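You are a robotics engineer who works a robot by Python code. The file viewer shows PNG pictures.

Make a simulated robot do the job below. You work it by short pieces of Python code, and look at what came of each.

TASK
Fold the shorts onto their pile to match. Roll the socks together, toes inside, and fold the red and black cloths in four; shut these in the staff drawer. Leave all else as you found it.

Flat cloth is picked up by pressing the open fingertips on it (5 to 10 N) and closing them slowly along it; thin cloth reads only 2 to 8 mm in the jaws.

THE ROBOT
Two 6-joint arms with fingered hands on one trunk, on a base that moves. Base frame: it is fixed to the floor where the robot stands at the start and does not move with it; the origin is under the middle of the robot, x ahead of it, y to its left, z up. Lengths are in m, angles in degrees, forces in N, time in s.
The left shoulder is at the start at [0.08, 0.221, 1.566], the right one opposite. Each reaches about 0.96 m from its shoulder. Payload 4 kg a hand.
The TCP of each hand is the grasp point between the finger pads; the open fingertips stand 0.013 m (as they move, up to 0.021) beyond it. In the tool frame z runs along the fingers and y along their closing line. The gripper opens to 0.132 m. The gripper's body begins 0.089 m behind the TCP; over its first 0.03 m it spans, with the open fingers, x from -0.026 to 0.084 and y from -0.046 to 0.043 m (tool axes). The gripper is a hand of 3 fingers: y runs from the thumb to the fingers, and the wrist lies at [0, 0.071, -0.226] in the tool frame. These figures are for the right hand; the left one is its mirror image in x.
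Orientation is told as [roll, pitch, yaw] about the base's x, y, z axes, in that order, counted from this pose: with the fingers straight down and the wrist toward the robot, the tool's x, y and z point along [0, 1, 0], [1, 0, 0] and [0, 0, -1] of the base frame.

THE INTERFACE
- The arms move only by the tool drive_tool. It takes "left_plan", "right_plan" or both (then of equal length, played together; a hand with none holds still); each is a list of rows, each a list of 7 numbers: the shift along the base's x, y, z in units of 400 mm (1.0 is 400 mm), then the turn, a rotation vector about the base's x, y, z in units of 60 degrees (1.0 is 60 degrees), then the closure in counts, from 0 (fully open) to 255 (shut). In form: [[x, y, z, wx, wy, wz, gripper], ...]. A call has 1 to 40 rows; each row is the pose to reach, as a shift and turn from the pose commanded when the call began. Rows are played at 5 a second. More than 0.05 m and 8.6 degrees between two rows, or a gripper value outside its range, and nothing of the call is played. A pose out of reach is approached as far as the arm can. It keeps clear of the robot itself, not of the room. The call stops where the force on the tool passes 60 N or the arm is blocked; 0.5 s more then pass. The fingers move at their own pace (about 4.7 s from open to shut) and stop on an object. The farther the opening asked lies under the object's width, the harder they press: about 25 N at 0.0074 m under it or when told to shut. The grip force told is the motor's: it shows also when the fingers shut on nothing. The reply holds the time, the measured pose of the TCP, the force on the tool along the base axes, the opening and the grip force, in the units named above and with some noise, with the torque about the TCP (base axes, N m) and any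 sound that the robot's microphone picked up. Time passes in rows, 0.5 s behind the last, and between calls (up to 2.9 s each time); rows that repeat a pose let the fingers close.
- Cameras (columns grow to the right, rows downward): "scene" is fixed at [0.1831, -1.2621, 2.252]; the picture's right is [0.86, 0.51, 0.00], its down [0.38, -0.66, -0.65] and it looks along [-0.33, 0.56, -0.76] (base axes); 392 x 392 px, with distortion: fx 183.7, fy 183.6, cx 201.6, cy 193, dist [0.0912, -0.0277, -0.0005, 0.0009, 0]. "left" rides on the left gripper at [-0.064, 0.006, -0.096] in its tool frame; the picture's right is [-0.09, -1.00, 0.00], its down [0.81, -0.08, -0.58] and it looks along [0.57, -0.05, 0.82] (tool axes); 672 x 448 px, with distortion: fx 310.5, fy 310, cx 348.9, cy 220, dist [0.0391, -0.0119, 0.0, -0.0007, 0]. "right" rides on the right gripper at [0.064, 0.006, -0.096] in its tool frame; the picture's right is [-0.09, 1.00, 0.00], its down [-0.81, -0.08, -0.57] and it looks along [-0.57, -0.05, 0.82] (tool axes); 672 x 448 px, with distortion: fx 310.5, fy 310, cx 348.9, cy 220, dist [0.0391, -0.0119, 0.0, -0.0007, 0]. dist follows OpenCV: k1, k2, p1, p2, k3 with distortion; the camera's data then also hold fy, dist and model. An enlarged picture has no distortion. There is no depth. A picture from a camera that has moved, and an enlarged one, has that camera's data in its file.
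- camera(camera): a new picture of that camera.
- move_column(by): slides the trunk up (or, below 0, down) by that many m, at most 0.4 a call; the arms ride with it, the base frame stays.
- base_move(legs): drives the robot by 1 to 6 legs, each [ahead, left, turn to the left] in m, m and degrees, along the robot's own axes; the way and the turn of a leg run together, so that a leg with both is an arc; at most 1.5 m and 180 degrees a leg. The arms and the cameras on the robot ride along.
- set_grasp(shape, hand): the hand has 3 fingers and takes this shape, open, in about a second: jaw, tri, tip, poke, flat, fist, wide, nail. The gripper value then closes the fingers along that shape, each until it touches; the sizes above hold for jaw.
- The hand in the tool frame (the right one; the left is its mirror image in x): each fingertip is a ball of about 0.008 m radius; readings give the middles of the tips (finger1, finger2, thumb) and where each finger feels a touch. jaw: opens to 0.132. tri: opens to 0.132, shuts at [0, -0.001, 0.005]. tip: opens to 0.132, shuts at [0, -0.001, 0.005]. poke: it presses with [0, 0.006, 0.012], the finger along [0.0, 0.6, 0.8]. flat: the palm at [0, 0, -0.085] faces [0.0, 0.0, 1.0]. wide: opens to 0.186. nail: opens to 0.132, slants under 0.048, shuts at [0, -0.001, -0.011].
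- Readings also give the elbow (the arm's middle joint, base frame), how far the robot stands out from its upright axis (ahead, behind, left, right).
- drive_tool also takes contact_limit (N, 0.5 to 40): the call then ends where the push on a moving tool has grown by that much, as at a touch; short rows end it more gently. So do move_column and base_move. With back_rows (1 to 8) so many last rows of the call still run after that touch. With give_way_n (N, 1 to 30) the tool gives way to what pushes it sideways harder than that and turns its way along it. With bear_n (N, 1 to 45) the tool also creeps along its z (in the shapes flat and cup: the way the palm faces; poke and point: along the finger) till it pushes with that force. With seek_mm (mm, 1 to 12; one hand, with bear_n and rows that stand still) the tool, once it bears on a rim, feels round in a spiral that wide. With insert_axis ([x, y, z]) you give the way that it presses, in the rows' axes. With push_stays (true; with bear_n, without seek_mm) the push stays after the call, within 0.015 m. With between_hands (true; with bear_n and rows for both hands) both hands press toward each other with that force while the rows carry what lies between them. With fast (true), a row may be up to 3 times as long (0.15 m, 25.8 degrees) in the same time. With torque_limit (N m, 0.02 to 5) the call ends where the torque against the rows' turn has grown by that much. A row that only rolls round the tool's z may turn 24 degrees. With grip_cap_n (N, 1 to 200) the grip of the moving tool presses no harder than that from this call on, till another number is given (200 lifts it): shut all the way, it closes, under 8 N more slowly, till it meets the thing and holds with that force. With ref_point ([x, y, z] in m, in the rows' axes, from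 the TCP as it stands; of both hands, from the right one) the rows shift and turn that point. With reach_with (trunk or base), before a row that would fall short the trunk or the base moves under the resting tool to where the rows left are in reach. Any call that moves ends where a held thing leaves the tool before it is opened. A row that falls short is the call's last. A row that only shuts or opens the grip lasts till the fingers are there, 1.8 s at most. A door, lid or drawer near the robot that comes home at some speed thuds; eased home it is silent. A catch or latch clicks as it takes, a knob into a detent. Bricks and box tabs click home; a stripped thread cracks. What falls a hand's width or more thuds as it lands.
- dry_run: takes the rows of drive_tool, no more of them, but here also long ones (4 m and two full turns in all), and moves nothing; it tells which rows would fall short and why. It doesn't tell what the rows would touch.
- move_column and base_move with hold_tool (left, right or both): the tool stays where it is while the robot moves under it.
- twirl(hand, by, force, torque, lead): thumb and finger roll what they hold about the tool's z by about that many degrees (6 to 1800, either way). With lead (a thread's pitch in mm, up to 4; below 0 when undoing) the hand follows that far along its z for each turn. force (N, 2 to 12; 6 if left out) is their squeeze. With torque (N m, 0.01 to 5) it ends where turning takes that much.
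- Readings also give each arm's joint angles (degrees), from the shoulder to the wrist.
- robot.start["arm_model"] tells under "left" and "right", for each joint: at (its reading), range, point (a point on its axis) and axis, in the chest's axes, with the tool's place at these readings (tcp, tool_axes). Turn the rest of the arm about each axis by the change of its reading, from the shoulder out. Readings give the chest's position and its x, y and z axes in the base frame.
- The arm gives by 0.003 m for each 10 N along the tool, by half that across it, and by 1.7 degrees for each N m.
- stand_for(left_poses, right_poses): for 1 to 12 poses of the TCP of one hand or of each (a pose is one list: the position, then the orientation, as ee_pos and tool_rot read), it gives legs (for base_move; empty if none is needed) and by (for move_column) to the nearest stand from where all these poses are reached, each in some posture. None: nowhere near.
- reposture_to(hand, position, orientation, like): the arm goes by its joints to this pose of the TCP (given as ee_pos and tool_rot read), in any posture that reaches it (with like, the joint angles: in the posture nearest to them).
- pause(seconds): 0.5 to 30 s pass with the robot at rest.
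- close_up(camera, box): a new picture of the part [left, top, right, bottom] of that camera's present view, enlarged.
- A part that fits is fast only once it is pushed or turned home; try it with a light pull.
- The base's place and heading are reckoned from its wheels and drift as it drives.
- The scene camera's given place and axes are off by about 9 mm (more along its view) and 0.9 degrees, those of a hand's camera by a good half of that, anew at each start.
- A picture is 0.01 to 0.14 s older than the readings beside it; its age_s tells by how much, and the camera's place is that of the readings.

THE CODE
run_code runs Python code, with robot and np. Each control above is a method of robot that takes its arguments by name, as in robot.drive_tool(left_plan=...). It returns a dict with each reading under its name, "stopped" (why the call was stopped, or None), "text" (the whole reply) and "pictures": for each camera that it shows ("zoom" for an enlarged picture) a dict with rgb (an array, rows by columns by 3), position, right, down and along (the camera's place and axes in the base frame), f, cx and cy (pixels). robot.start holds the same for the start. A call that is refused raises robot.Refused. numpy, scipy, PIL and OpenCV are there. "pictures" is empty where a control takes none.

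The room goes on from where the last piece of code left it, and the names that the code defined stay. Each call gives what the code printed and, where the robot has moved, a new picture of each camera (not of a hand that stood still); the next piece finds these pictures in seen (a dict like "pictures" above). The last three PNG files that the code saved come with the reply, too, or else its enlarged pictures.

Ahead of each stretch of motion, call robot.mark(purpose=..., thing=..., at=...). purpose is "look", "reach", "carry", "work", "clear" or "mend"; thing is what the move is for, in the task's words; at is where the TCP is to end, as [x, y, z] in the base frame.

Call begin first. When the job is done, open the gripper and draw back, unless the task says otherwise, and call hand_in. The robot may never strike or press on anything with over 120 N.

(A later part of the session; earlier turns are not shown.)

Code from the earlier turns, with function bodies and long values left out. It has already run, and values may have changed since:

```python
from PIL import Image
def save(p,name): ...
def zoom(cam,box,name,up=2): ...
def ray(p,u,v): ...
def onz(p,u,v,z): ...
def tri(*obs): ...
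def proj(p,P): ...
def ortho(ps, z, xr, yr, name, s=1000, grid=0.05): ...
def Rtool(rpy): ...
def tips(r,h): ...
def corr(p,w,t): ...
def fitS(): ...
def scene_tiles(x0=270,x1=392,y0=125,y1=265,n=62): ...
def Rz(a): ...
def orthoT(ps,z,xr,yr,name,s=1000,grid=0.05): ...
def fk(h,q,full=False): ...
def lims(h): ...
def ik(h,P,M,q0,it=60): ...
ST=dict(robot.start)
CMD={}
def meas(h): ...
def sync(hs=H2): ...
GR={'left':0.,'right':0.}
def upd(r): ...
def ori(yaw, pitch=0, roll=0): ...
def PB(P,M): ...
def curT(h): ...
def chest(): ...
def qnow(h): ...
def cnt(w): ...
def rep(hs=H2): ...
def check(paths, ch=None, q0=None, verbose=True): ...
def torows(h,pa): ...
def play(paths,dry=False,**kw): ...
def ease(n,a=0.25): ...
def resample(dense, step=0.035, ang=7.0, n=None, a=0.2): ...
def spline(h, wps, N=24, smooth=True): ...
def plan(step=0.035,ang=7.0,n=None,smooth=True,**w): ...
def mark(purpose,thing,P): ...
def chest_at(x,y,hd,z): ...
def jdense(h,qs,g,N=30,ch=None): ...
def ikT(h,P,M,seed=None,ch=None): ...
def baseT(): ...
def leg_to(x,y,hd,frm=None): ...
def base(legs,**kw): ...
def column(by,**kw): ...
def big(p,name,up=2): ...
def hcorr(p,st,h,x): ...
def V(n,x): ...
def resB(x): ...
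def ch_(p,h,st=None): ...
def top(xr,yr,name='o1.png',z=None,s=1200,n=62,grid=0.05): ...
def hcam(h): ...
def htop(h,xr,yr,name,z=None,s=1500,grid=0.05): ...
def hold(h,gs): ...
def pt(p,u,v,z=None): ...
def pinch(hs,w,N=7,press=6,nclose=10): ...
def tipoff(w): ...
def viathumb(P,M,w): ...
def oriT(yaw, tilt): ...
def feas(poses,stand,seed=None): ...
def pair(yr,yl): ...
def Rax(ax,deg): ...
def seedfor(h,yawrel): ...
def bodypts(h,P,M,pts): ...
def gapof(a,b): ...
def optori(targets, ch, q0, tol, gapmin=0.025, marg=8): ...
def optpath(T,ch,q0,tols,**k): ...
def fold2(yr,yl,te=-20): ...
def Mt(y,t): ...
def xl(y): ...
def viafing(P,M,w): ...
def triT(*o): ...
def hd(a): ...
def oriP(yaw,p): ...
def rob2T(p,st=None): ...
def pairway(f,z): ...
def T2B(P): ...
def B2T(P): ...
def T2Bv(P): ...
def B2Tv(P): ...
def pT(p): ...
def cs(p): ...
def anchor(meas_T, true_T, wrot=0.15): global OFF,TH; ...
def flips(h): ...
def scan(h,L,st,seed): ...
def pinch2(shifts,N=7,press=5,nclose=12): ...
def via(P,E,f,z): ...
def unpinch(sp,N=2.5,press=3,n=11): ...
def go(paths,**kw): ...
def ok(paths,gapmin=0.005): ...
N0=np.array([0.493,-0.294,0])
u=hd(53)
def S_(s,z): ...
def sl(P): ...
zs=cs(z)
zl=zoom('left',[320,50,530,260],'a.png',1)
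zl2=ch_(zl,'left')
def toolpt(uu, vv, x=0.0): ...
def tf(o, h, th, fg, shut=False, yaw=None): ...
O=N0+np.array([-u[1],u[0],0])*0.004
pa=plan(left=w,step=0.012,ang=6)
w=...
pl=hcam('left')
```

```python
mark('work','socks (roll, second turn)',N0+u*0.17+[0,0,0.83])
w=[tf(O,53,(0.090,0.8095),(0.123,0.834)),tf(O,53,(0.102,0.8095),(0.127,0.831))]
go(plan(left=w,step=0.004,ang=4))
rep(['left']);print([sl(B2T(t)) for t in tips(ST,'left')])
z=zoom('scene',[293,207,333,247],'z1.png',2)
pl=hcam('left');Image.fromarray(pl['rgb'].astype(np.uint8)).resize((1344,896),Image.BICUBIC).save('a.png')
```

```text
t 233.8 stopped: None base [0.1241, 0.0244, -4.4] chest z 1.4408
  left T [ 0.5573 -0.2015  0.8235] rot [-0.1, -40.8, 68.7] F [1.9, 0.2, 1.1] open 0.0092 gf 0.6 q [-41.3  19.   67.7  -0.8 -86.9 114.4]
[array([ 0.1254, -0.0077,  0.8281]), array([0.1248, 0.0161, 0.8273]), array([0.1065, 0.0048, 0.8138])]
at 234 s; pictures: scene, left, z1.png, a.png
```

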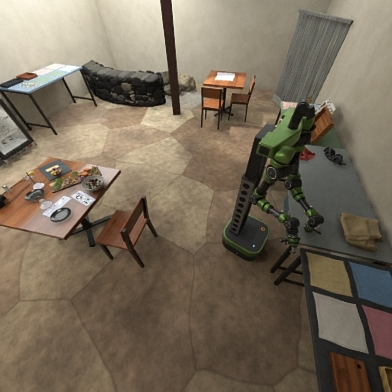

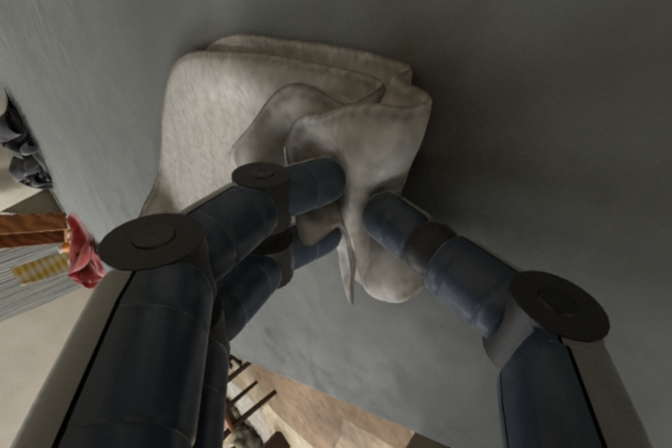

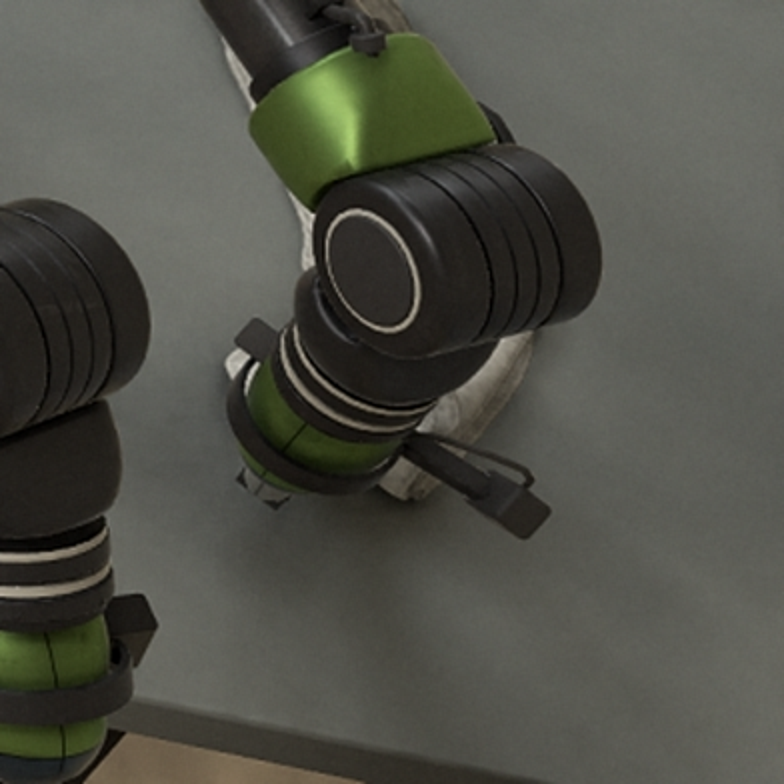

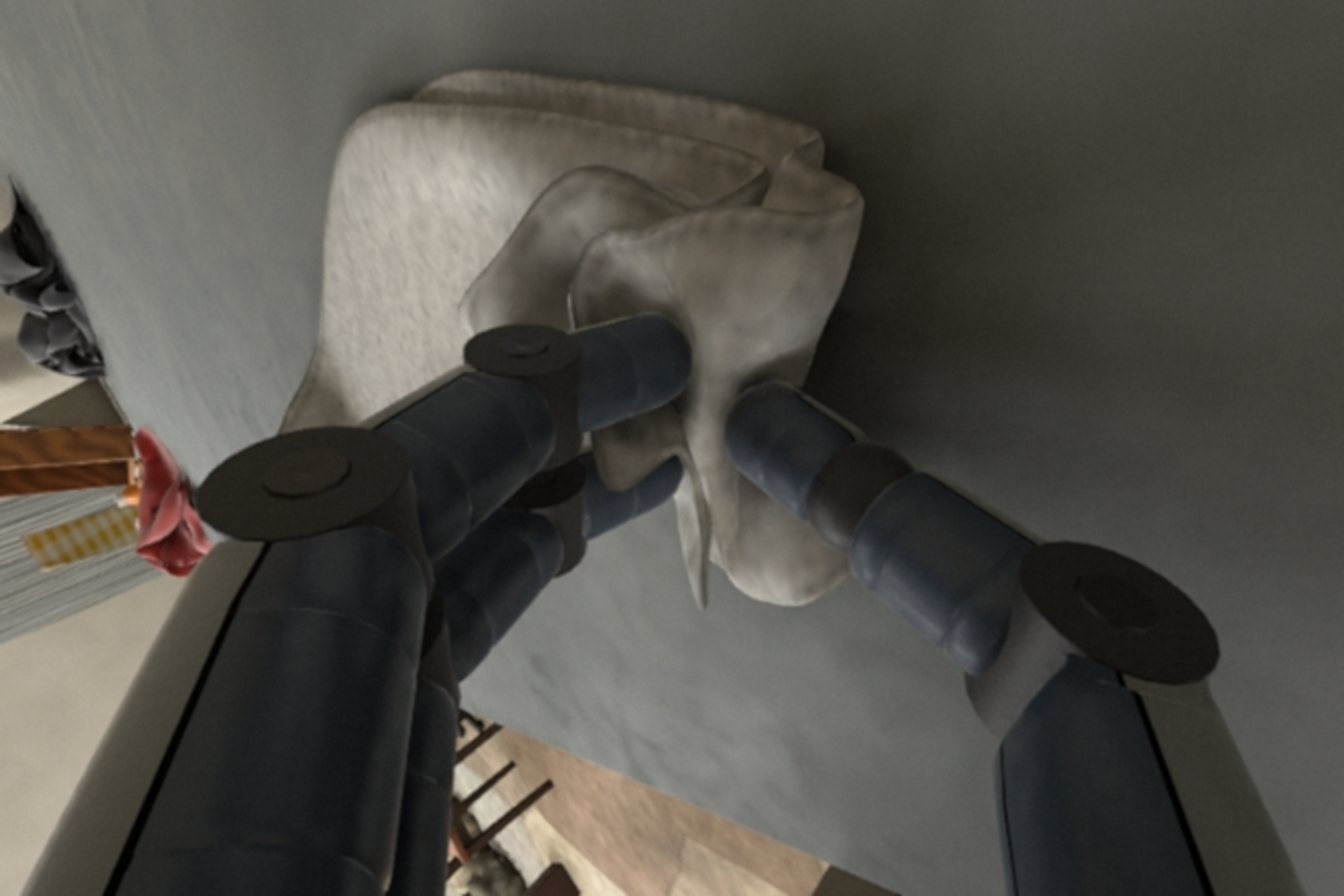

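```python
P,M=curT('left')
P1=P+u*0.004+[0,0,-0.005]
pa={'left':[(T2B(P+(P1-P)*f),CMD['left'][1],GR['left']+(255-GR['left'])*f) for f in (0.35,0.7,1,1,1)]}
go(pa);rep(['left']);print(ST['left_fingertips'])
def SO(s,z,v=0.0): return O+u*s+np.array([-u[1],u[0],0])*v+[0,0,z]
w=[(SO(0.122,0.833),oriT(53,-22),255),(SO(0.137,0.847),oriT(54,5),255)]
go(plan(left=w,step=0.012,ang=7))
rep(['left']);print([sl(B2T(t)) for t in tips(ST,'left')])
z=zoom('scene',[293,207,333,247],'z1.png',2)
pl=hcam('left');Image.fromarray(pl['rgb'].astype(np.uint8)).resize((1344,896),Image.BICUBIC).save('a.png')
```

```text
t 234.8 stopped: None base [0.1241, 0.0244, -4.4] chest z 1.4409
  left T [ 0.5597 -0.1989  0.8188] rot [-0.2, -40.8, 68.8] F [1.8, -0.7, 2.7] open 0.0072 gf 25.5 q [-40.9  19.   67.   -0.8 -86.1 114.1]
[[-0.0125, 0.0088, 0.0039], [0.0121, 0.009, 0.0037], [0.0001, -0.0074, 0.0024]]
t 236.9 stopped: None base [0.1241, 0.0244, -4.4] chest z 1.4408
  left T [ 0.5724 -0.1812  0.8463] rot [0.2, 4.7, 69.3] F [-0.3, -0.2, 0.6] open 0.007 gf 25.0 q [-16.7  11.1  82.9  44.8 -92.7  93.2]
[array([ 0.1456, -0.0074,  0.8421]), array([0.1456, 0.0168, 0.8415]), array([0.1303, 0.0044, 0.8445])]
at 237 s; pictures: scene, left, z1.png, a.png
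```

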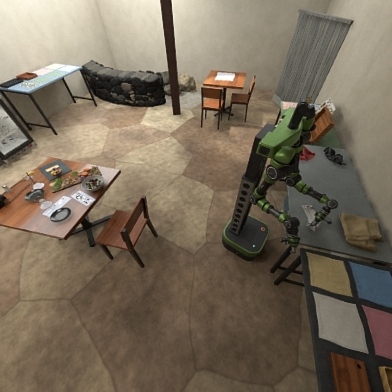

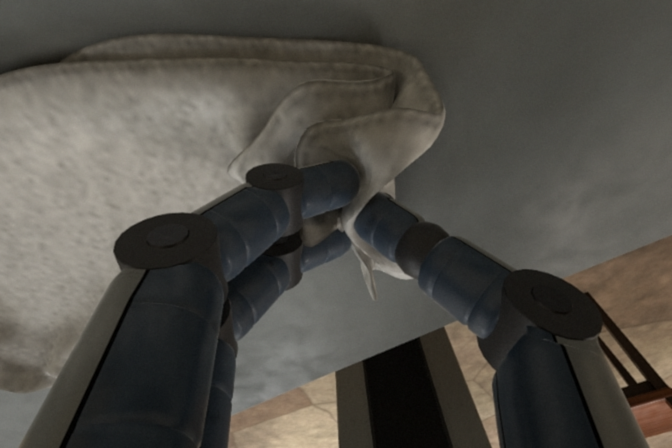

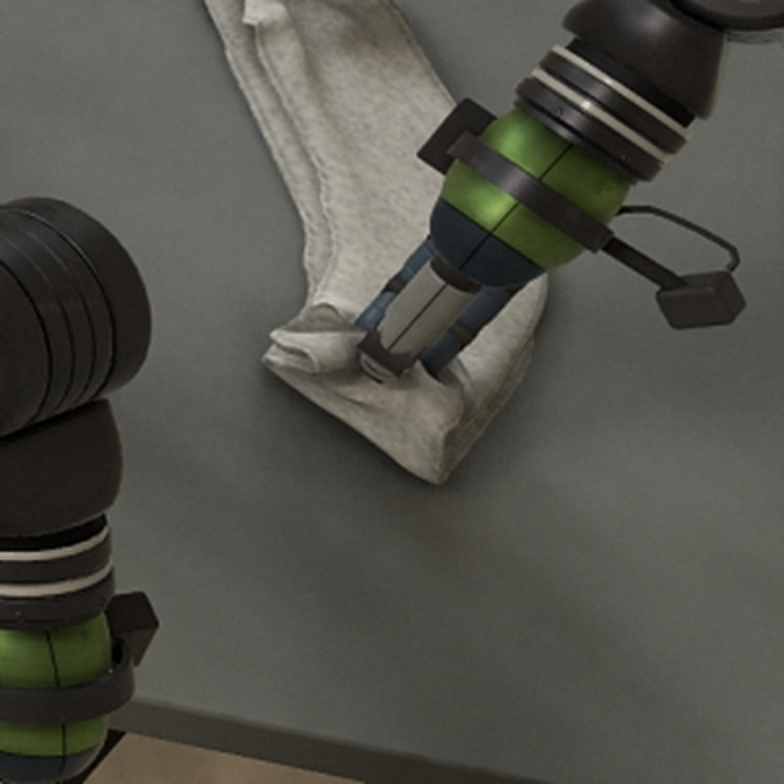

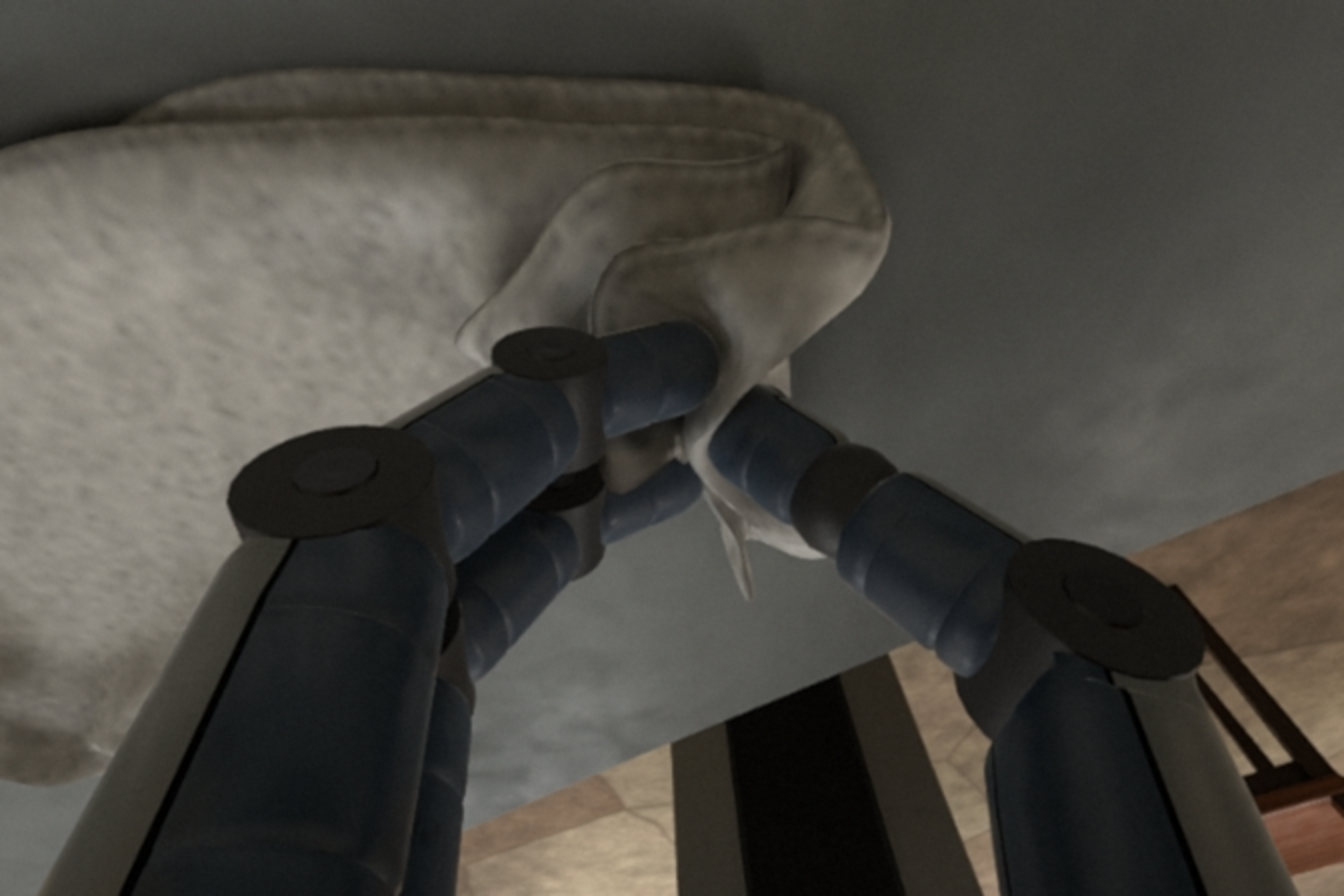

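```python
w=[(SO(0.154,0.853,0.001),oriT(56,26),255),(SO(0.172,0.846,0.003),oriT(59,43),255),(SO(0.192,0.836,0.006),oriT(62,52),255)]
pa=plan(left=w,step=0.01,ang=6);check(pa);go(pa)
rep(['left']);print([sl(B2T(t)) for t in tips(ST,'left')])
z=zoom('scene',[293,202,333,242],'z1.png',2)
pl=hcam('left');Image.fromarray(pl['rgb'].astype(np.uint8)).resize((1344,896),Image.BICUBIC).save('a.png')
```

```text
left n 11 maxerr 0.0000 bad [] margin [92. 77. 42. 79. 10. 80.] maxdq 6 wall 0.764 low 0.803 qend [   7.   20.   44.   85. -105.   64.]
t 240.4 stopped: None base [0.1241, 0.0244, -4.4] chest z 1.4408
  left T [ 0.601  -0.1341  0.8359] rot [0.2, 51.8, 77.6] F [-1.2, -0.3, 2.1] open 0.0066 gf 25.1 q [   7.2   19.5   45.5   85.  -104.7   64.6]
[array([ 0.1965, -0.0013,  0.8289]), array([0.1927, 0.0228, 0.8288]), array([0.1863, 0.009 , 0.8402])]
at 241 s; pictures: scene, left, z1.png, a.png
```

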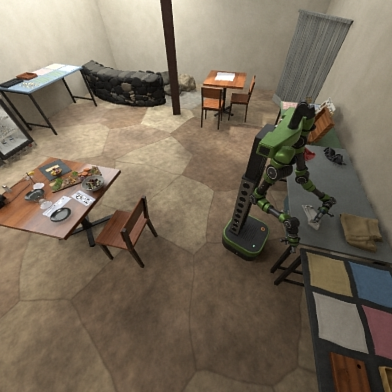

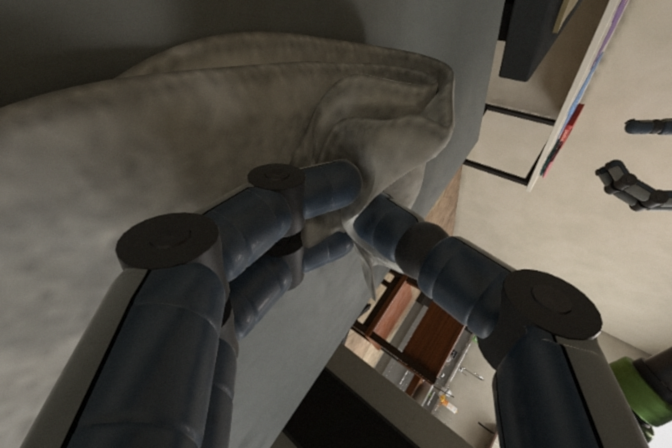

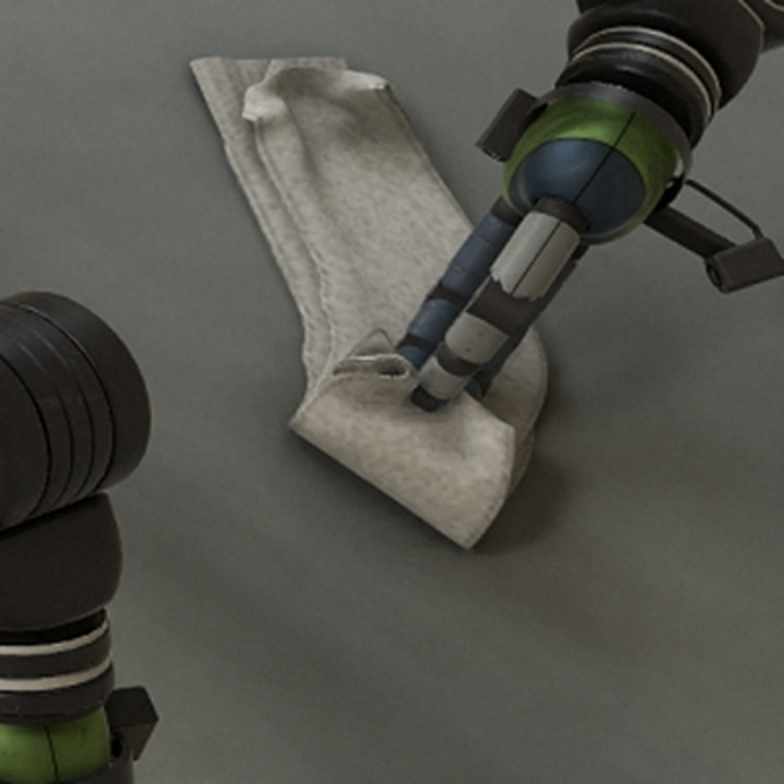

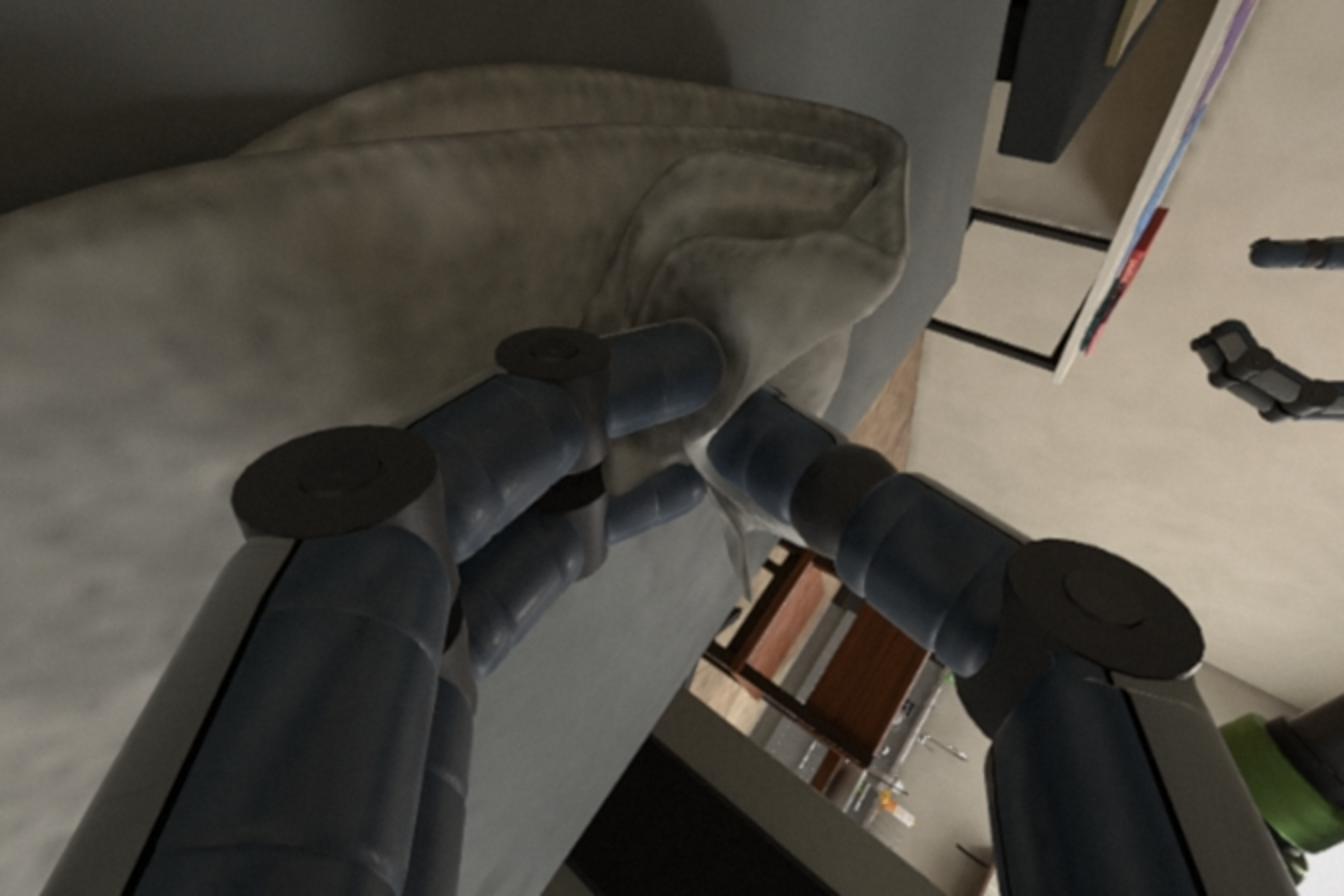

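```python
zs=cs(z);print([ (pt(zs,a,b,0.808),sl(pt(zs,a,b,0.808))) for a,b in [(470,548),(292,425)]])
o=curT('left')[0].copy()
mark('work','socks (press the wrap down)',o+[0,0,-0.005])
w=[tf(o,62,(-0.005,0.840),(0.014,0.828)),tf(o,62,(-0.002,0.835),(0.032,0.829)),tf(o,62,(0.0,0.828),(0.047,0.835)),tf(o,62,(0.0,0.825),(0.052,0.842))]
pa=plan(left=w,step=0.008,ang=7);check(pa);go(pa)
rep(['left']);print([sl(B2T(t)) for t in tips(ST,'left')])
z=zoom('scene',[293,202,333,242],'z1.png',2)
pl=hcam('left');Image.fromarray(pl['rgb'].astype(np.uint8)).resize((1344,896),Image.BICUBIC).save('a.png')
```

```text
[(array([ 0.6171, -0.1981,  0.808 ]), array([ 0.1513, -0.0414,  0.808 ])), (array([ 0.5475, -0.1495,  0.808 ]), array([0.1482, 0.0434, 0.808 ]))]
left n 12 maxerr 0.0000 bad [] margin [89. 75. 47. 81. 12. 71.] maxdq 8 wall 0.763 low 0.807 qend [-18.  10.  85.  22. -91. 101.]
t 243.6 stopped: None base [0.1241, 0.0244, -4.4] chest z 1.4408
  left T [ 0.6122 -0.1127  0.8382] rot [0.0, -18.1, 77.3] F [0.4, 0.5, -0.2] open 0.0386 gf 0.1 q [-18.4   9.8  86.2  21.5 -91.7 101.6]
[array([0.2449, 0.006 , 0.841 ]), array([0.2415, 0.0301, 0.8402]), array([0.1909, 0.0099, 0.8251])]
at 244 s; pictures: scene, left, z1.png, a.png
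```

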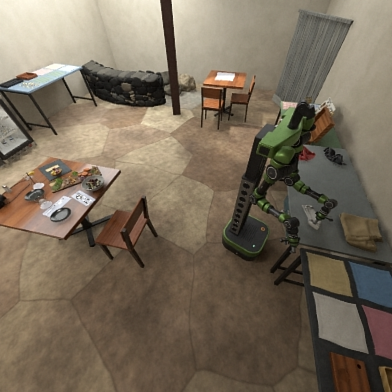

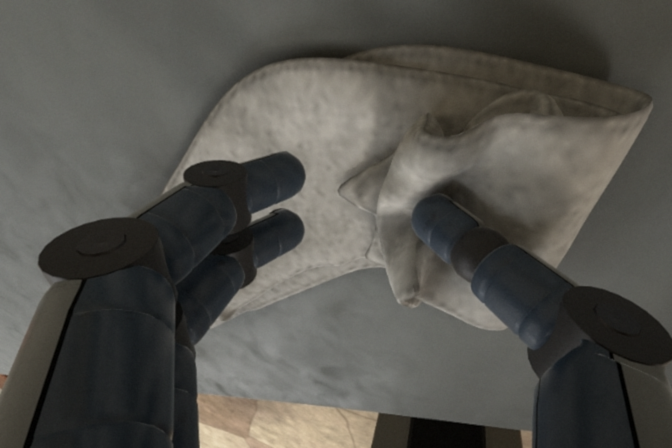

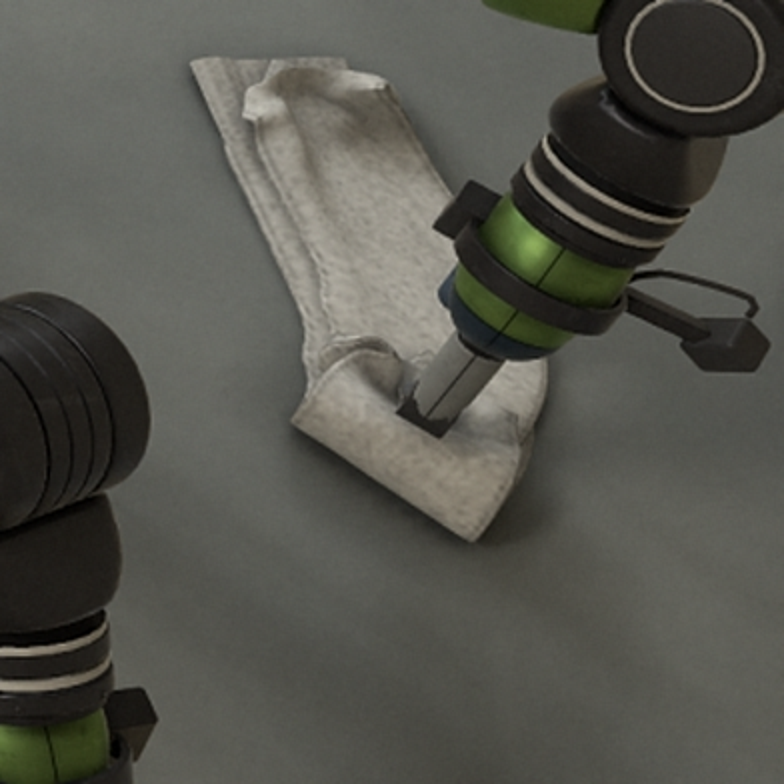

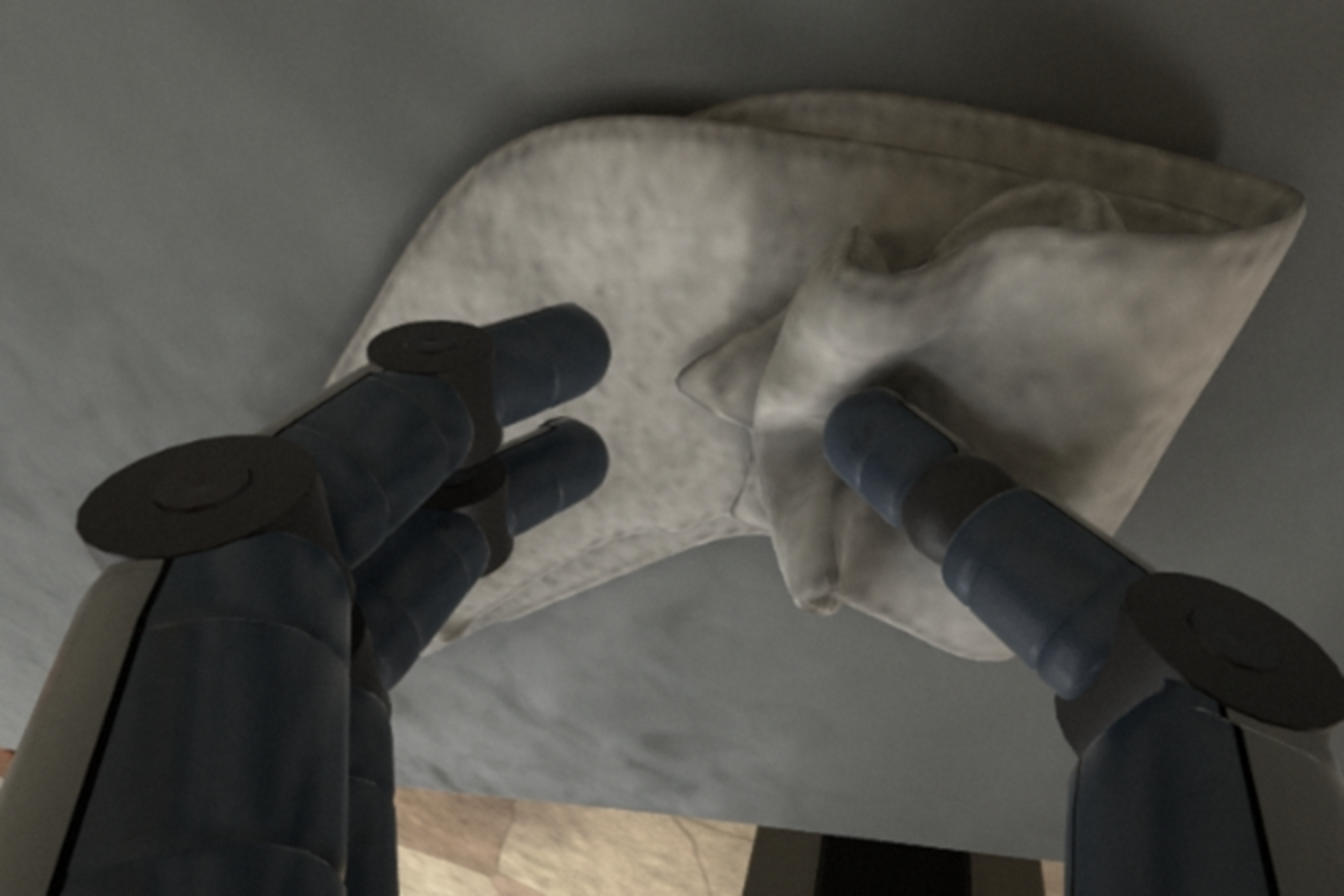

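```python
zs=cs(z)
for a,b in [((474,543),(1305,200)),((292,420),(1000,658))]:
    X,e=triT((zs,*a),(pl,b[0]/2,b[1]/2));print(sl(X),e)
w=[tf(o,62,(0.002,0.845),(0.054,0.864)),tf(o,62,(-0.02,0.866),(0.033,0.89)),tf(o,62,(-0.075,0.858),(-0.02,0.89))]
mark('reach','socks (roll, third turn)',w[-1][0])
go(plan(left=w,step=0.015,ang=7))
rep(['left']);print([sl(B2T(t)) for t in tips(ST,'left')])
z=zoom('scene',[293,202,333,242],'z1.png',2)
pl=hcam('left');Image.fromarray(pl['rgb'].astype(np.uint8)).resize((1344,896),Image.BICUBIC).save('a.png')
```

```text
[ 0.1505 -0.0421  0.8129] [0.0008, 0.0008]
[0.1416 0.0475 0.8226] [0.0047, 0.0047]
t 246.0 stopped: None base [0.1241, 0.0244, -4.4] chest z 1.4408
  left T [ 0.5773 -0.1784  0.8776] rot [0.3, -30.4, 77.3] F [1.0, 1.0, -0.4] open 0.0444 gf 0.2 q [-33.   16.   83.4   8.9 -95.3 116. ]
[array([ 0.174 , -0.0051,  0.8883]), array([0.1707, 0.0186, 0.8879]), array([ 0.1178, -0.0019,  0.8575])]
at 246 s; pictures: scene, left, z1.png, a.png
```

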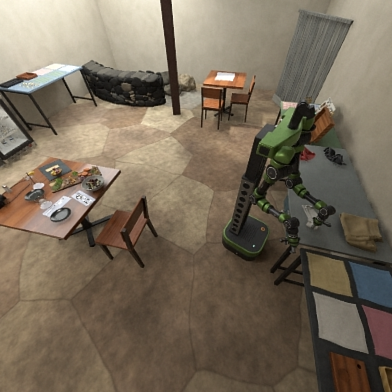

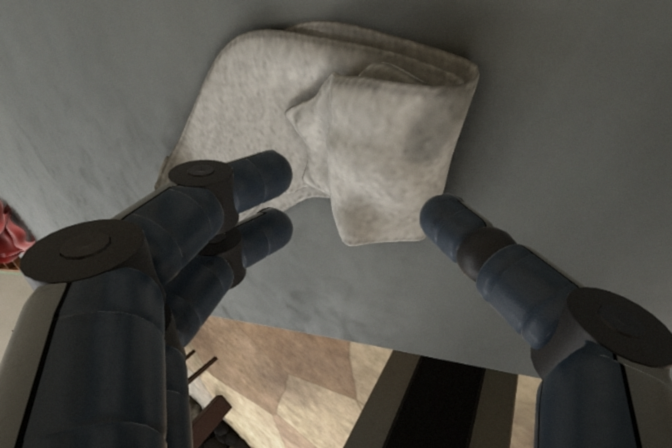

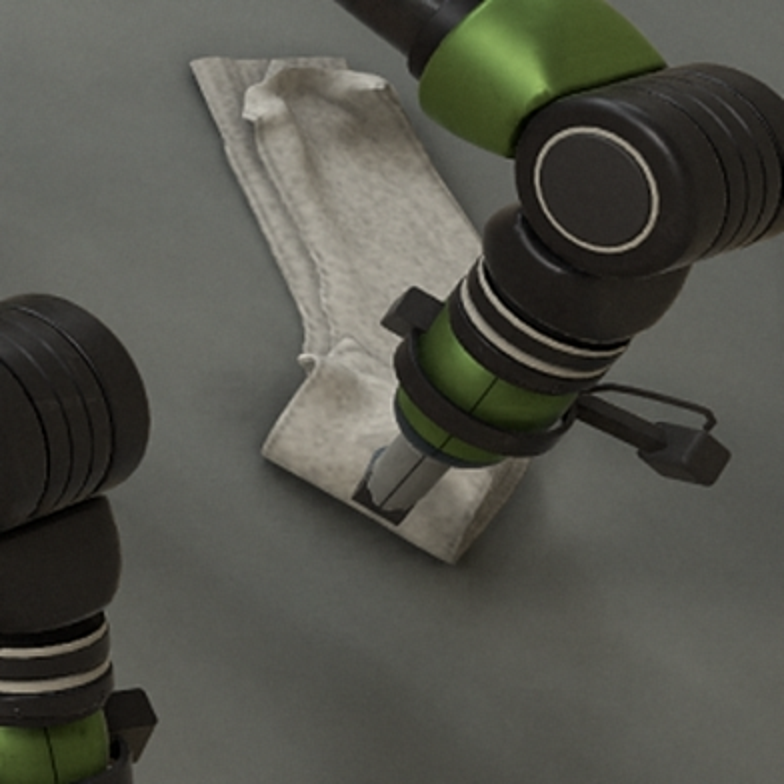

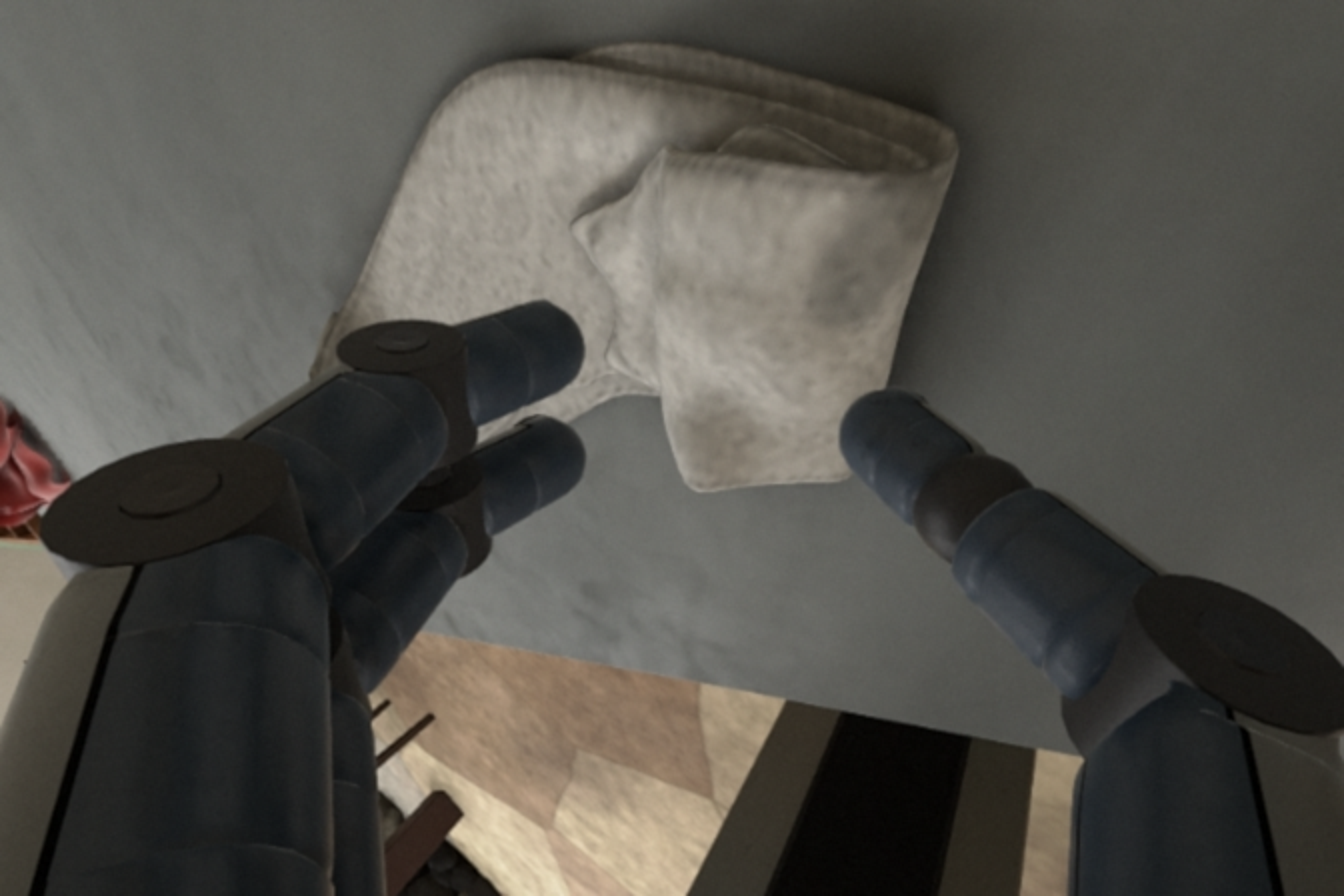

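```python
zs=cs(z)
for a,b in [((455,563),(957,140)),((263,452),(850,478)),((345,342),(690,480))]:
    X,e=triT((zs,*a),(pl,b[0]/2,b[1]/2));print(sl(X),e)
for n,(a,b,zz) in {'crest outer':(667,150,0.838),'Btip':(572,225,0.82),'heelB':(480,72,0.812),'heelA':(620,43,0.806),'ankle':(615,395,0.805)}.items():
    Q=pt(pl,a/2,b/2,zz);print(n,Q.round(4),sl(Q))
for n,(a,b) in {'cuffA in':(192,62),'cuffA out':(345,58),'cuffB out':(388,85),'ankle':(306,365),'legB out':(482,245)}.items(): print(n,pt(zs,a,b,0.806))
print(o,sl(o))
```

```text
[ 0.1346 -0.0417  0.8126] [0.0006, 0.0006]
[0.121  0.0442 0.8132] [0.0008, 0.0008]
[0.1587 0.046  0.853 ] [0.006, 0.006]
crest outer [ 0.6258 -0.1616  0.838 ] [ 0.1857 -0.0264  0.838 ]
Btip [ 0.6198 -0.1113  0.82  ] [0.2222 0.0087 0.82  ]
heelB [ 0.6662 -0.0925  0.812 ] [ 0.2652 -0.0171  0.812 ]
heelA [ 0.6559 -0.1371  0.806 ] [ 0.2233 -0.0357  0.806 ]
ankle [ 0.5627 -0.0865  0.805 ] [0.2077 0.0692 0.805 ]
cuffA in [0.5257 0.0624 0.806 ]
cuffA out [0.6    0.0834 0.806 ]
cuffB out [0.6184 0.0707 0.806 ]
ankle [ 0.5588 -0.112   0.806 ]
legB out [ 0.6488 -0.0202  0.806 ]
[ 0.60056213 -0.13464383  0.836     ] [0.192 0.01  0.836]
at 246 s; pictures: none, as the robot has not moved
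```

```python
w=[tf(o,62,(-0.098,0.828),(-0.045,0.868)),tf(o,62,(-0.090,0.8115),(-0.036,0.852)),tf(o,62,(-0.072,0.8095),(-0.016,0.845)),tf(o,62,(-0.052,0.8093),(0.002,0.841)),tf(o,62,(-0.030,0.8093),(0.011,0.838))]
pa=plan(left=w,step=0.011,ang=6);check(pa);go(pa)
rep(['left']);print([sl(B2T(t)) for t in tips(ST,'left')])
z=zoom('scene',[293,202,333,242],'z1.png',2)
pl=hcam('left');Image.fromarray(pl['rgb'].astype(np.uint8)).resize((1344,896),Image.BICUBIC).save('a.png')
```

```text
left n 12 maxerr 0.0001 bad [] margin [ 69.  81.  65. 155.  21.  52.] maxdq 4 wall 0.647 low 0.819 qend [-31.  15.  75.   5. -88. 112.]
t 249.6 stopped: None base [0.1241, 0.0244, -4.4] chest z 1.4408
  left T [ 0.5947 -0.1447  0.8272] rot [0.2, -34.9, 77.5] F [1.7, -0.1, 0.1] open 0.0179 gf 0.7 q [-30.9  14.8  75.7   4.7 -88.6 112.8]
[array([ 1.993e-01, -2.000e-04,  8.320e-01]), array([0.195 , 0.0228, 0.8326]), array([0.1687, 0.0064, 0.8145])]
at 250 s; pictures: scene, left, z1.png, a.png
```

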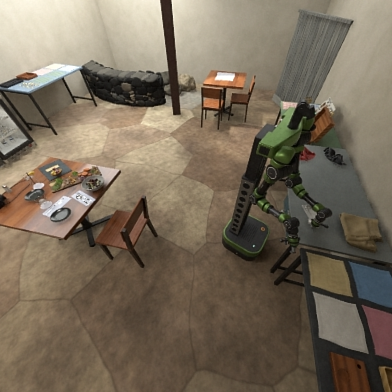

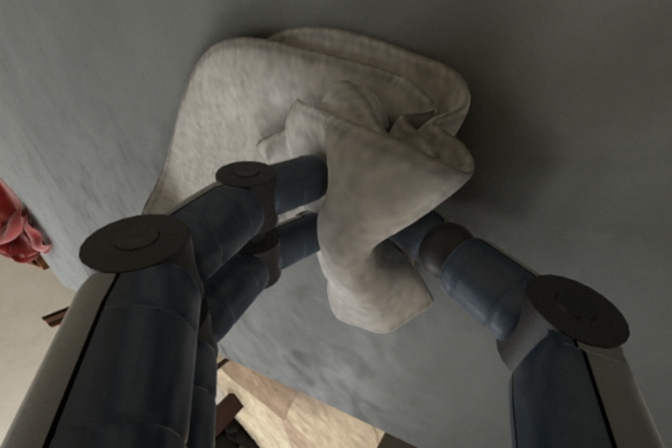

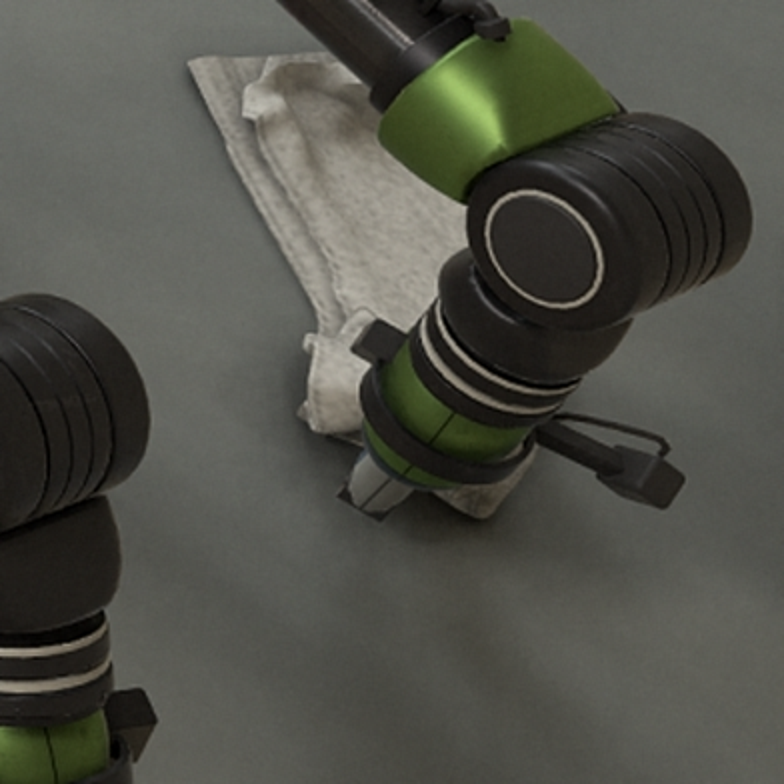

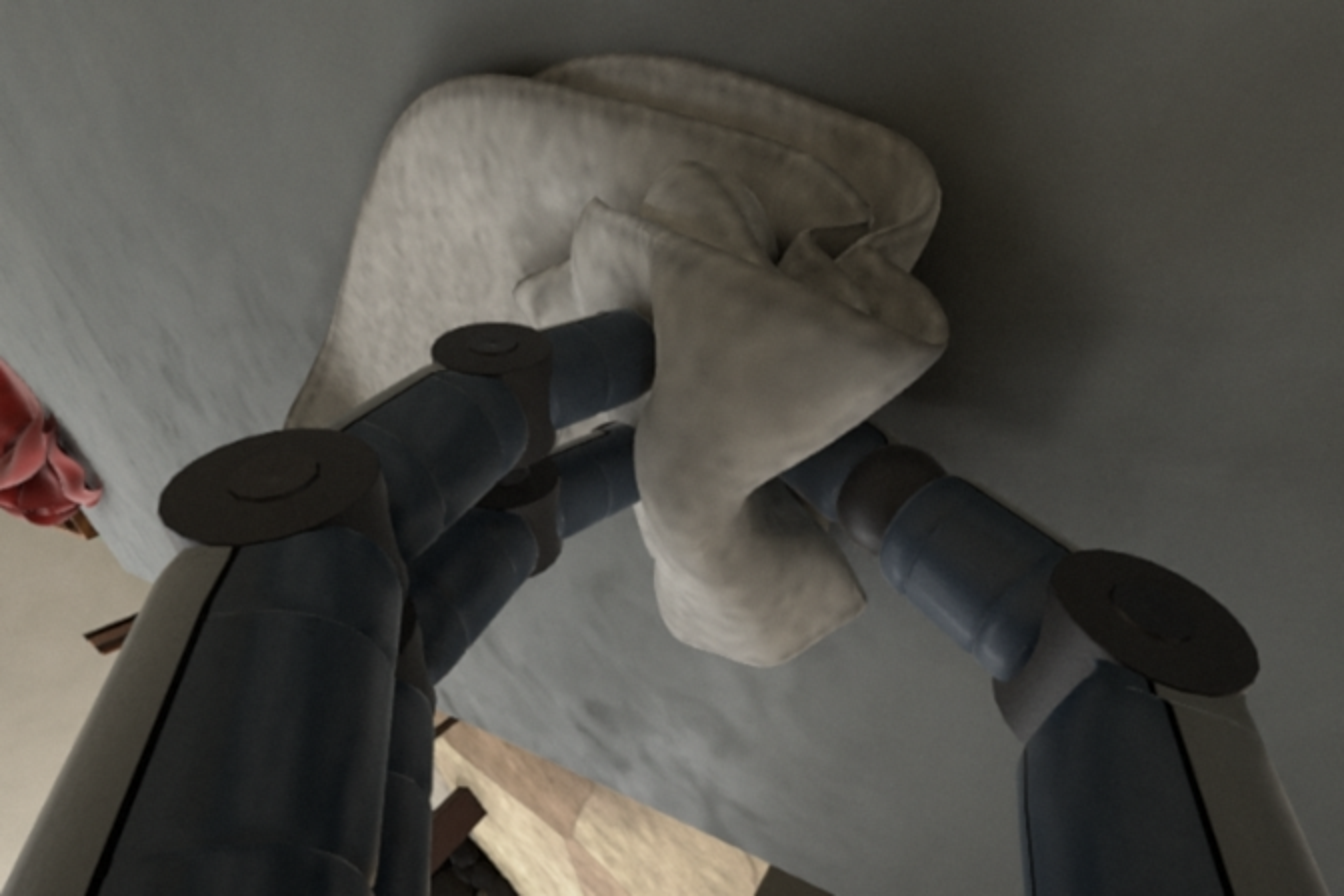

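```python
P,M=curT('left')
mark('work','socks (roll, third turn)',[0.615,-0.062,0.84])
P1=P+hd(62)*0.003+[0,0,-0.004]
pa={'left':[(T2B(P+(P1-P)*f),CMD['left'][1],255) for f in (0.5,1,1,1)]}
go(pa);rep(['left'])
w=[([0.600,-0.136,0.838],oriT(65,-18),255),([0.609,-0.117,0.858],oriT(75,10),255),([0.615,-0.090,0.859],oriT(87,35),255),([0.615,-0.062,0.843],oriT(97,52),255)]
pa=plan(left=w,step=0.012,ang=7);check(pa);go(pa)
rep(['left']);print([B2T(t).round(4) for t in tips(ST,'left')])
z=zoom('scene',[293,197,333,237],'z1.png',2)
pl=hcam('left');Image.fromarray(pl['rgb'].astype(np.uint8)).resize((1344,896),Image.BICUBIC).save('a.png')
```

```text
t 250.7 stopped: None base [0.1241, 0.0244, -4.4] chest z 1.4408
  left T [ 0.5966 -0.1426  0.8237] rot [0.2, -35.0, 77.5] F [1.1, -0.3, 0.8] open 0.0155 gf 24.7 q [-30.5  14.8  75.1   4.7 -88.1 112.5]
left n 17 maxerr 0.0000 bad [] margin [78. 62. 56. 70. 26. 61.] maxdq 6 wall 0.703 low 0.810 qend [ 19.  -4.  76.  94. -84.  72.]
t 255.4 stopped: None base [0.1241, 0.0244, -4.4] chest z 1.4408
  left T [ 0.6151 -0.062   0.8429] rot [-0.2, 51.9, 112.2] F [1.1, -1.5, 0.2] open 0.0134 gf 25.4 q [ 19.3  -4.   76.8  94.  -83.6  72.3]
[array([ 0.6267, -0.0567,  0.8341]), array([ 0.6024, -0.0592,  0.835 ]), array([ 0.6162, -0.0707,  0.8505])]
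at 255 s; pictures: scene, left, z1.png, a.png
```

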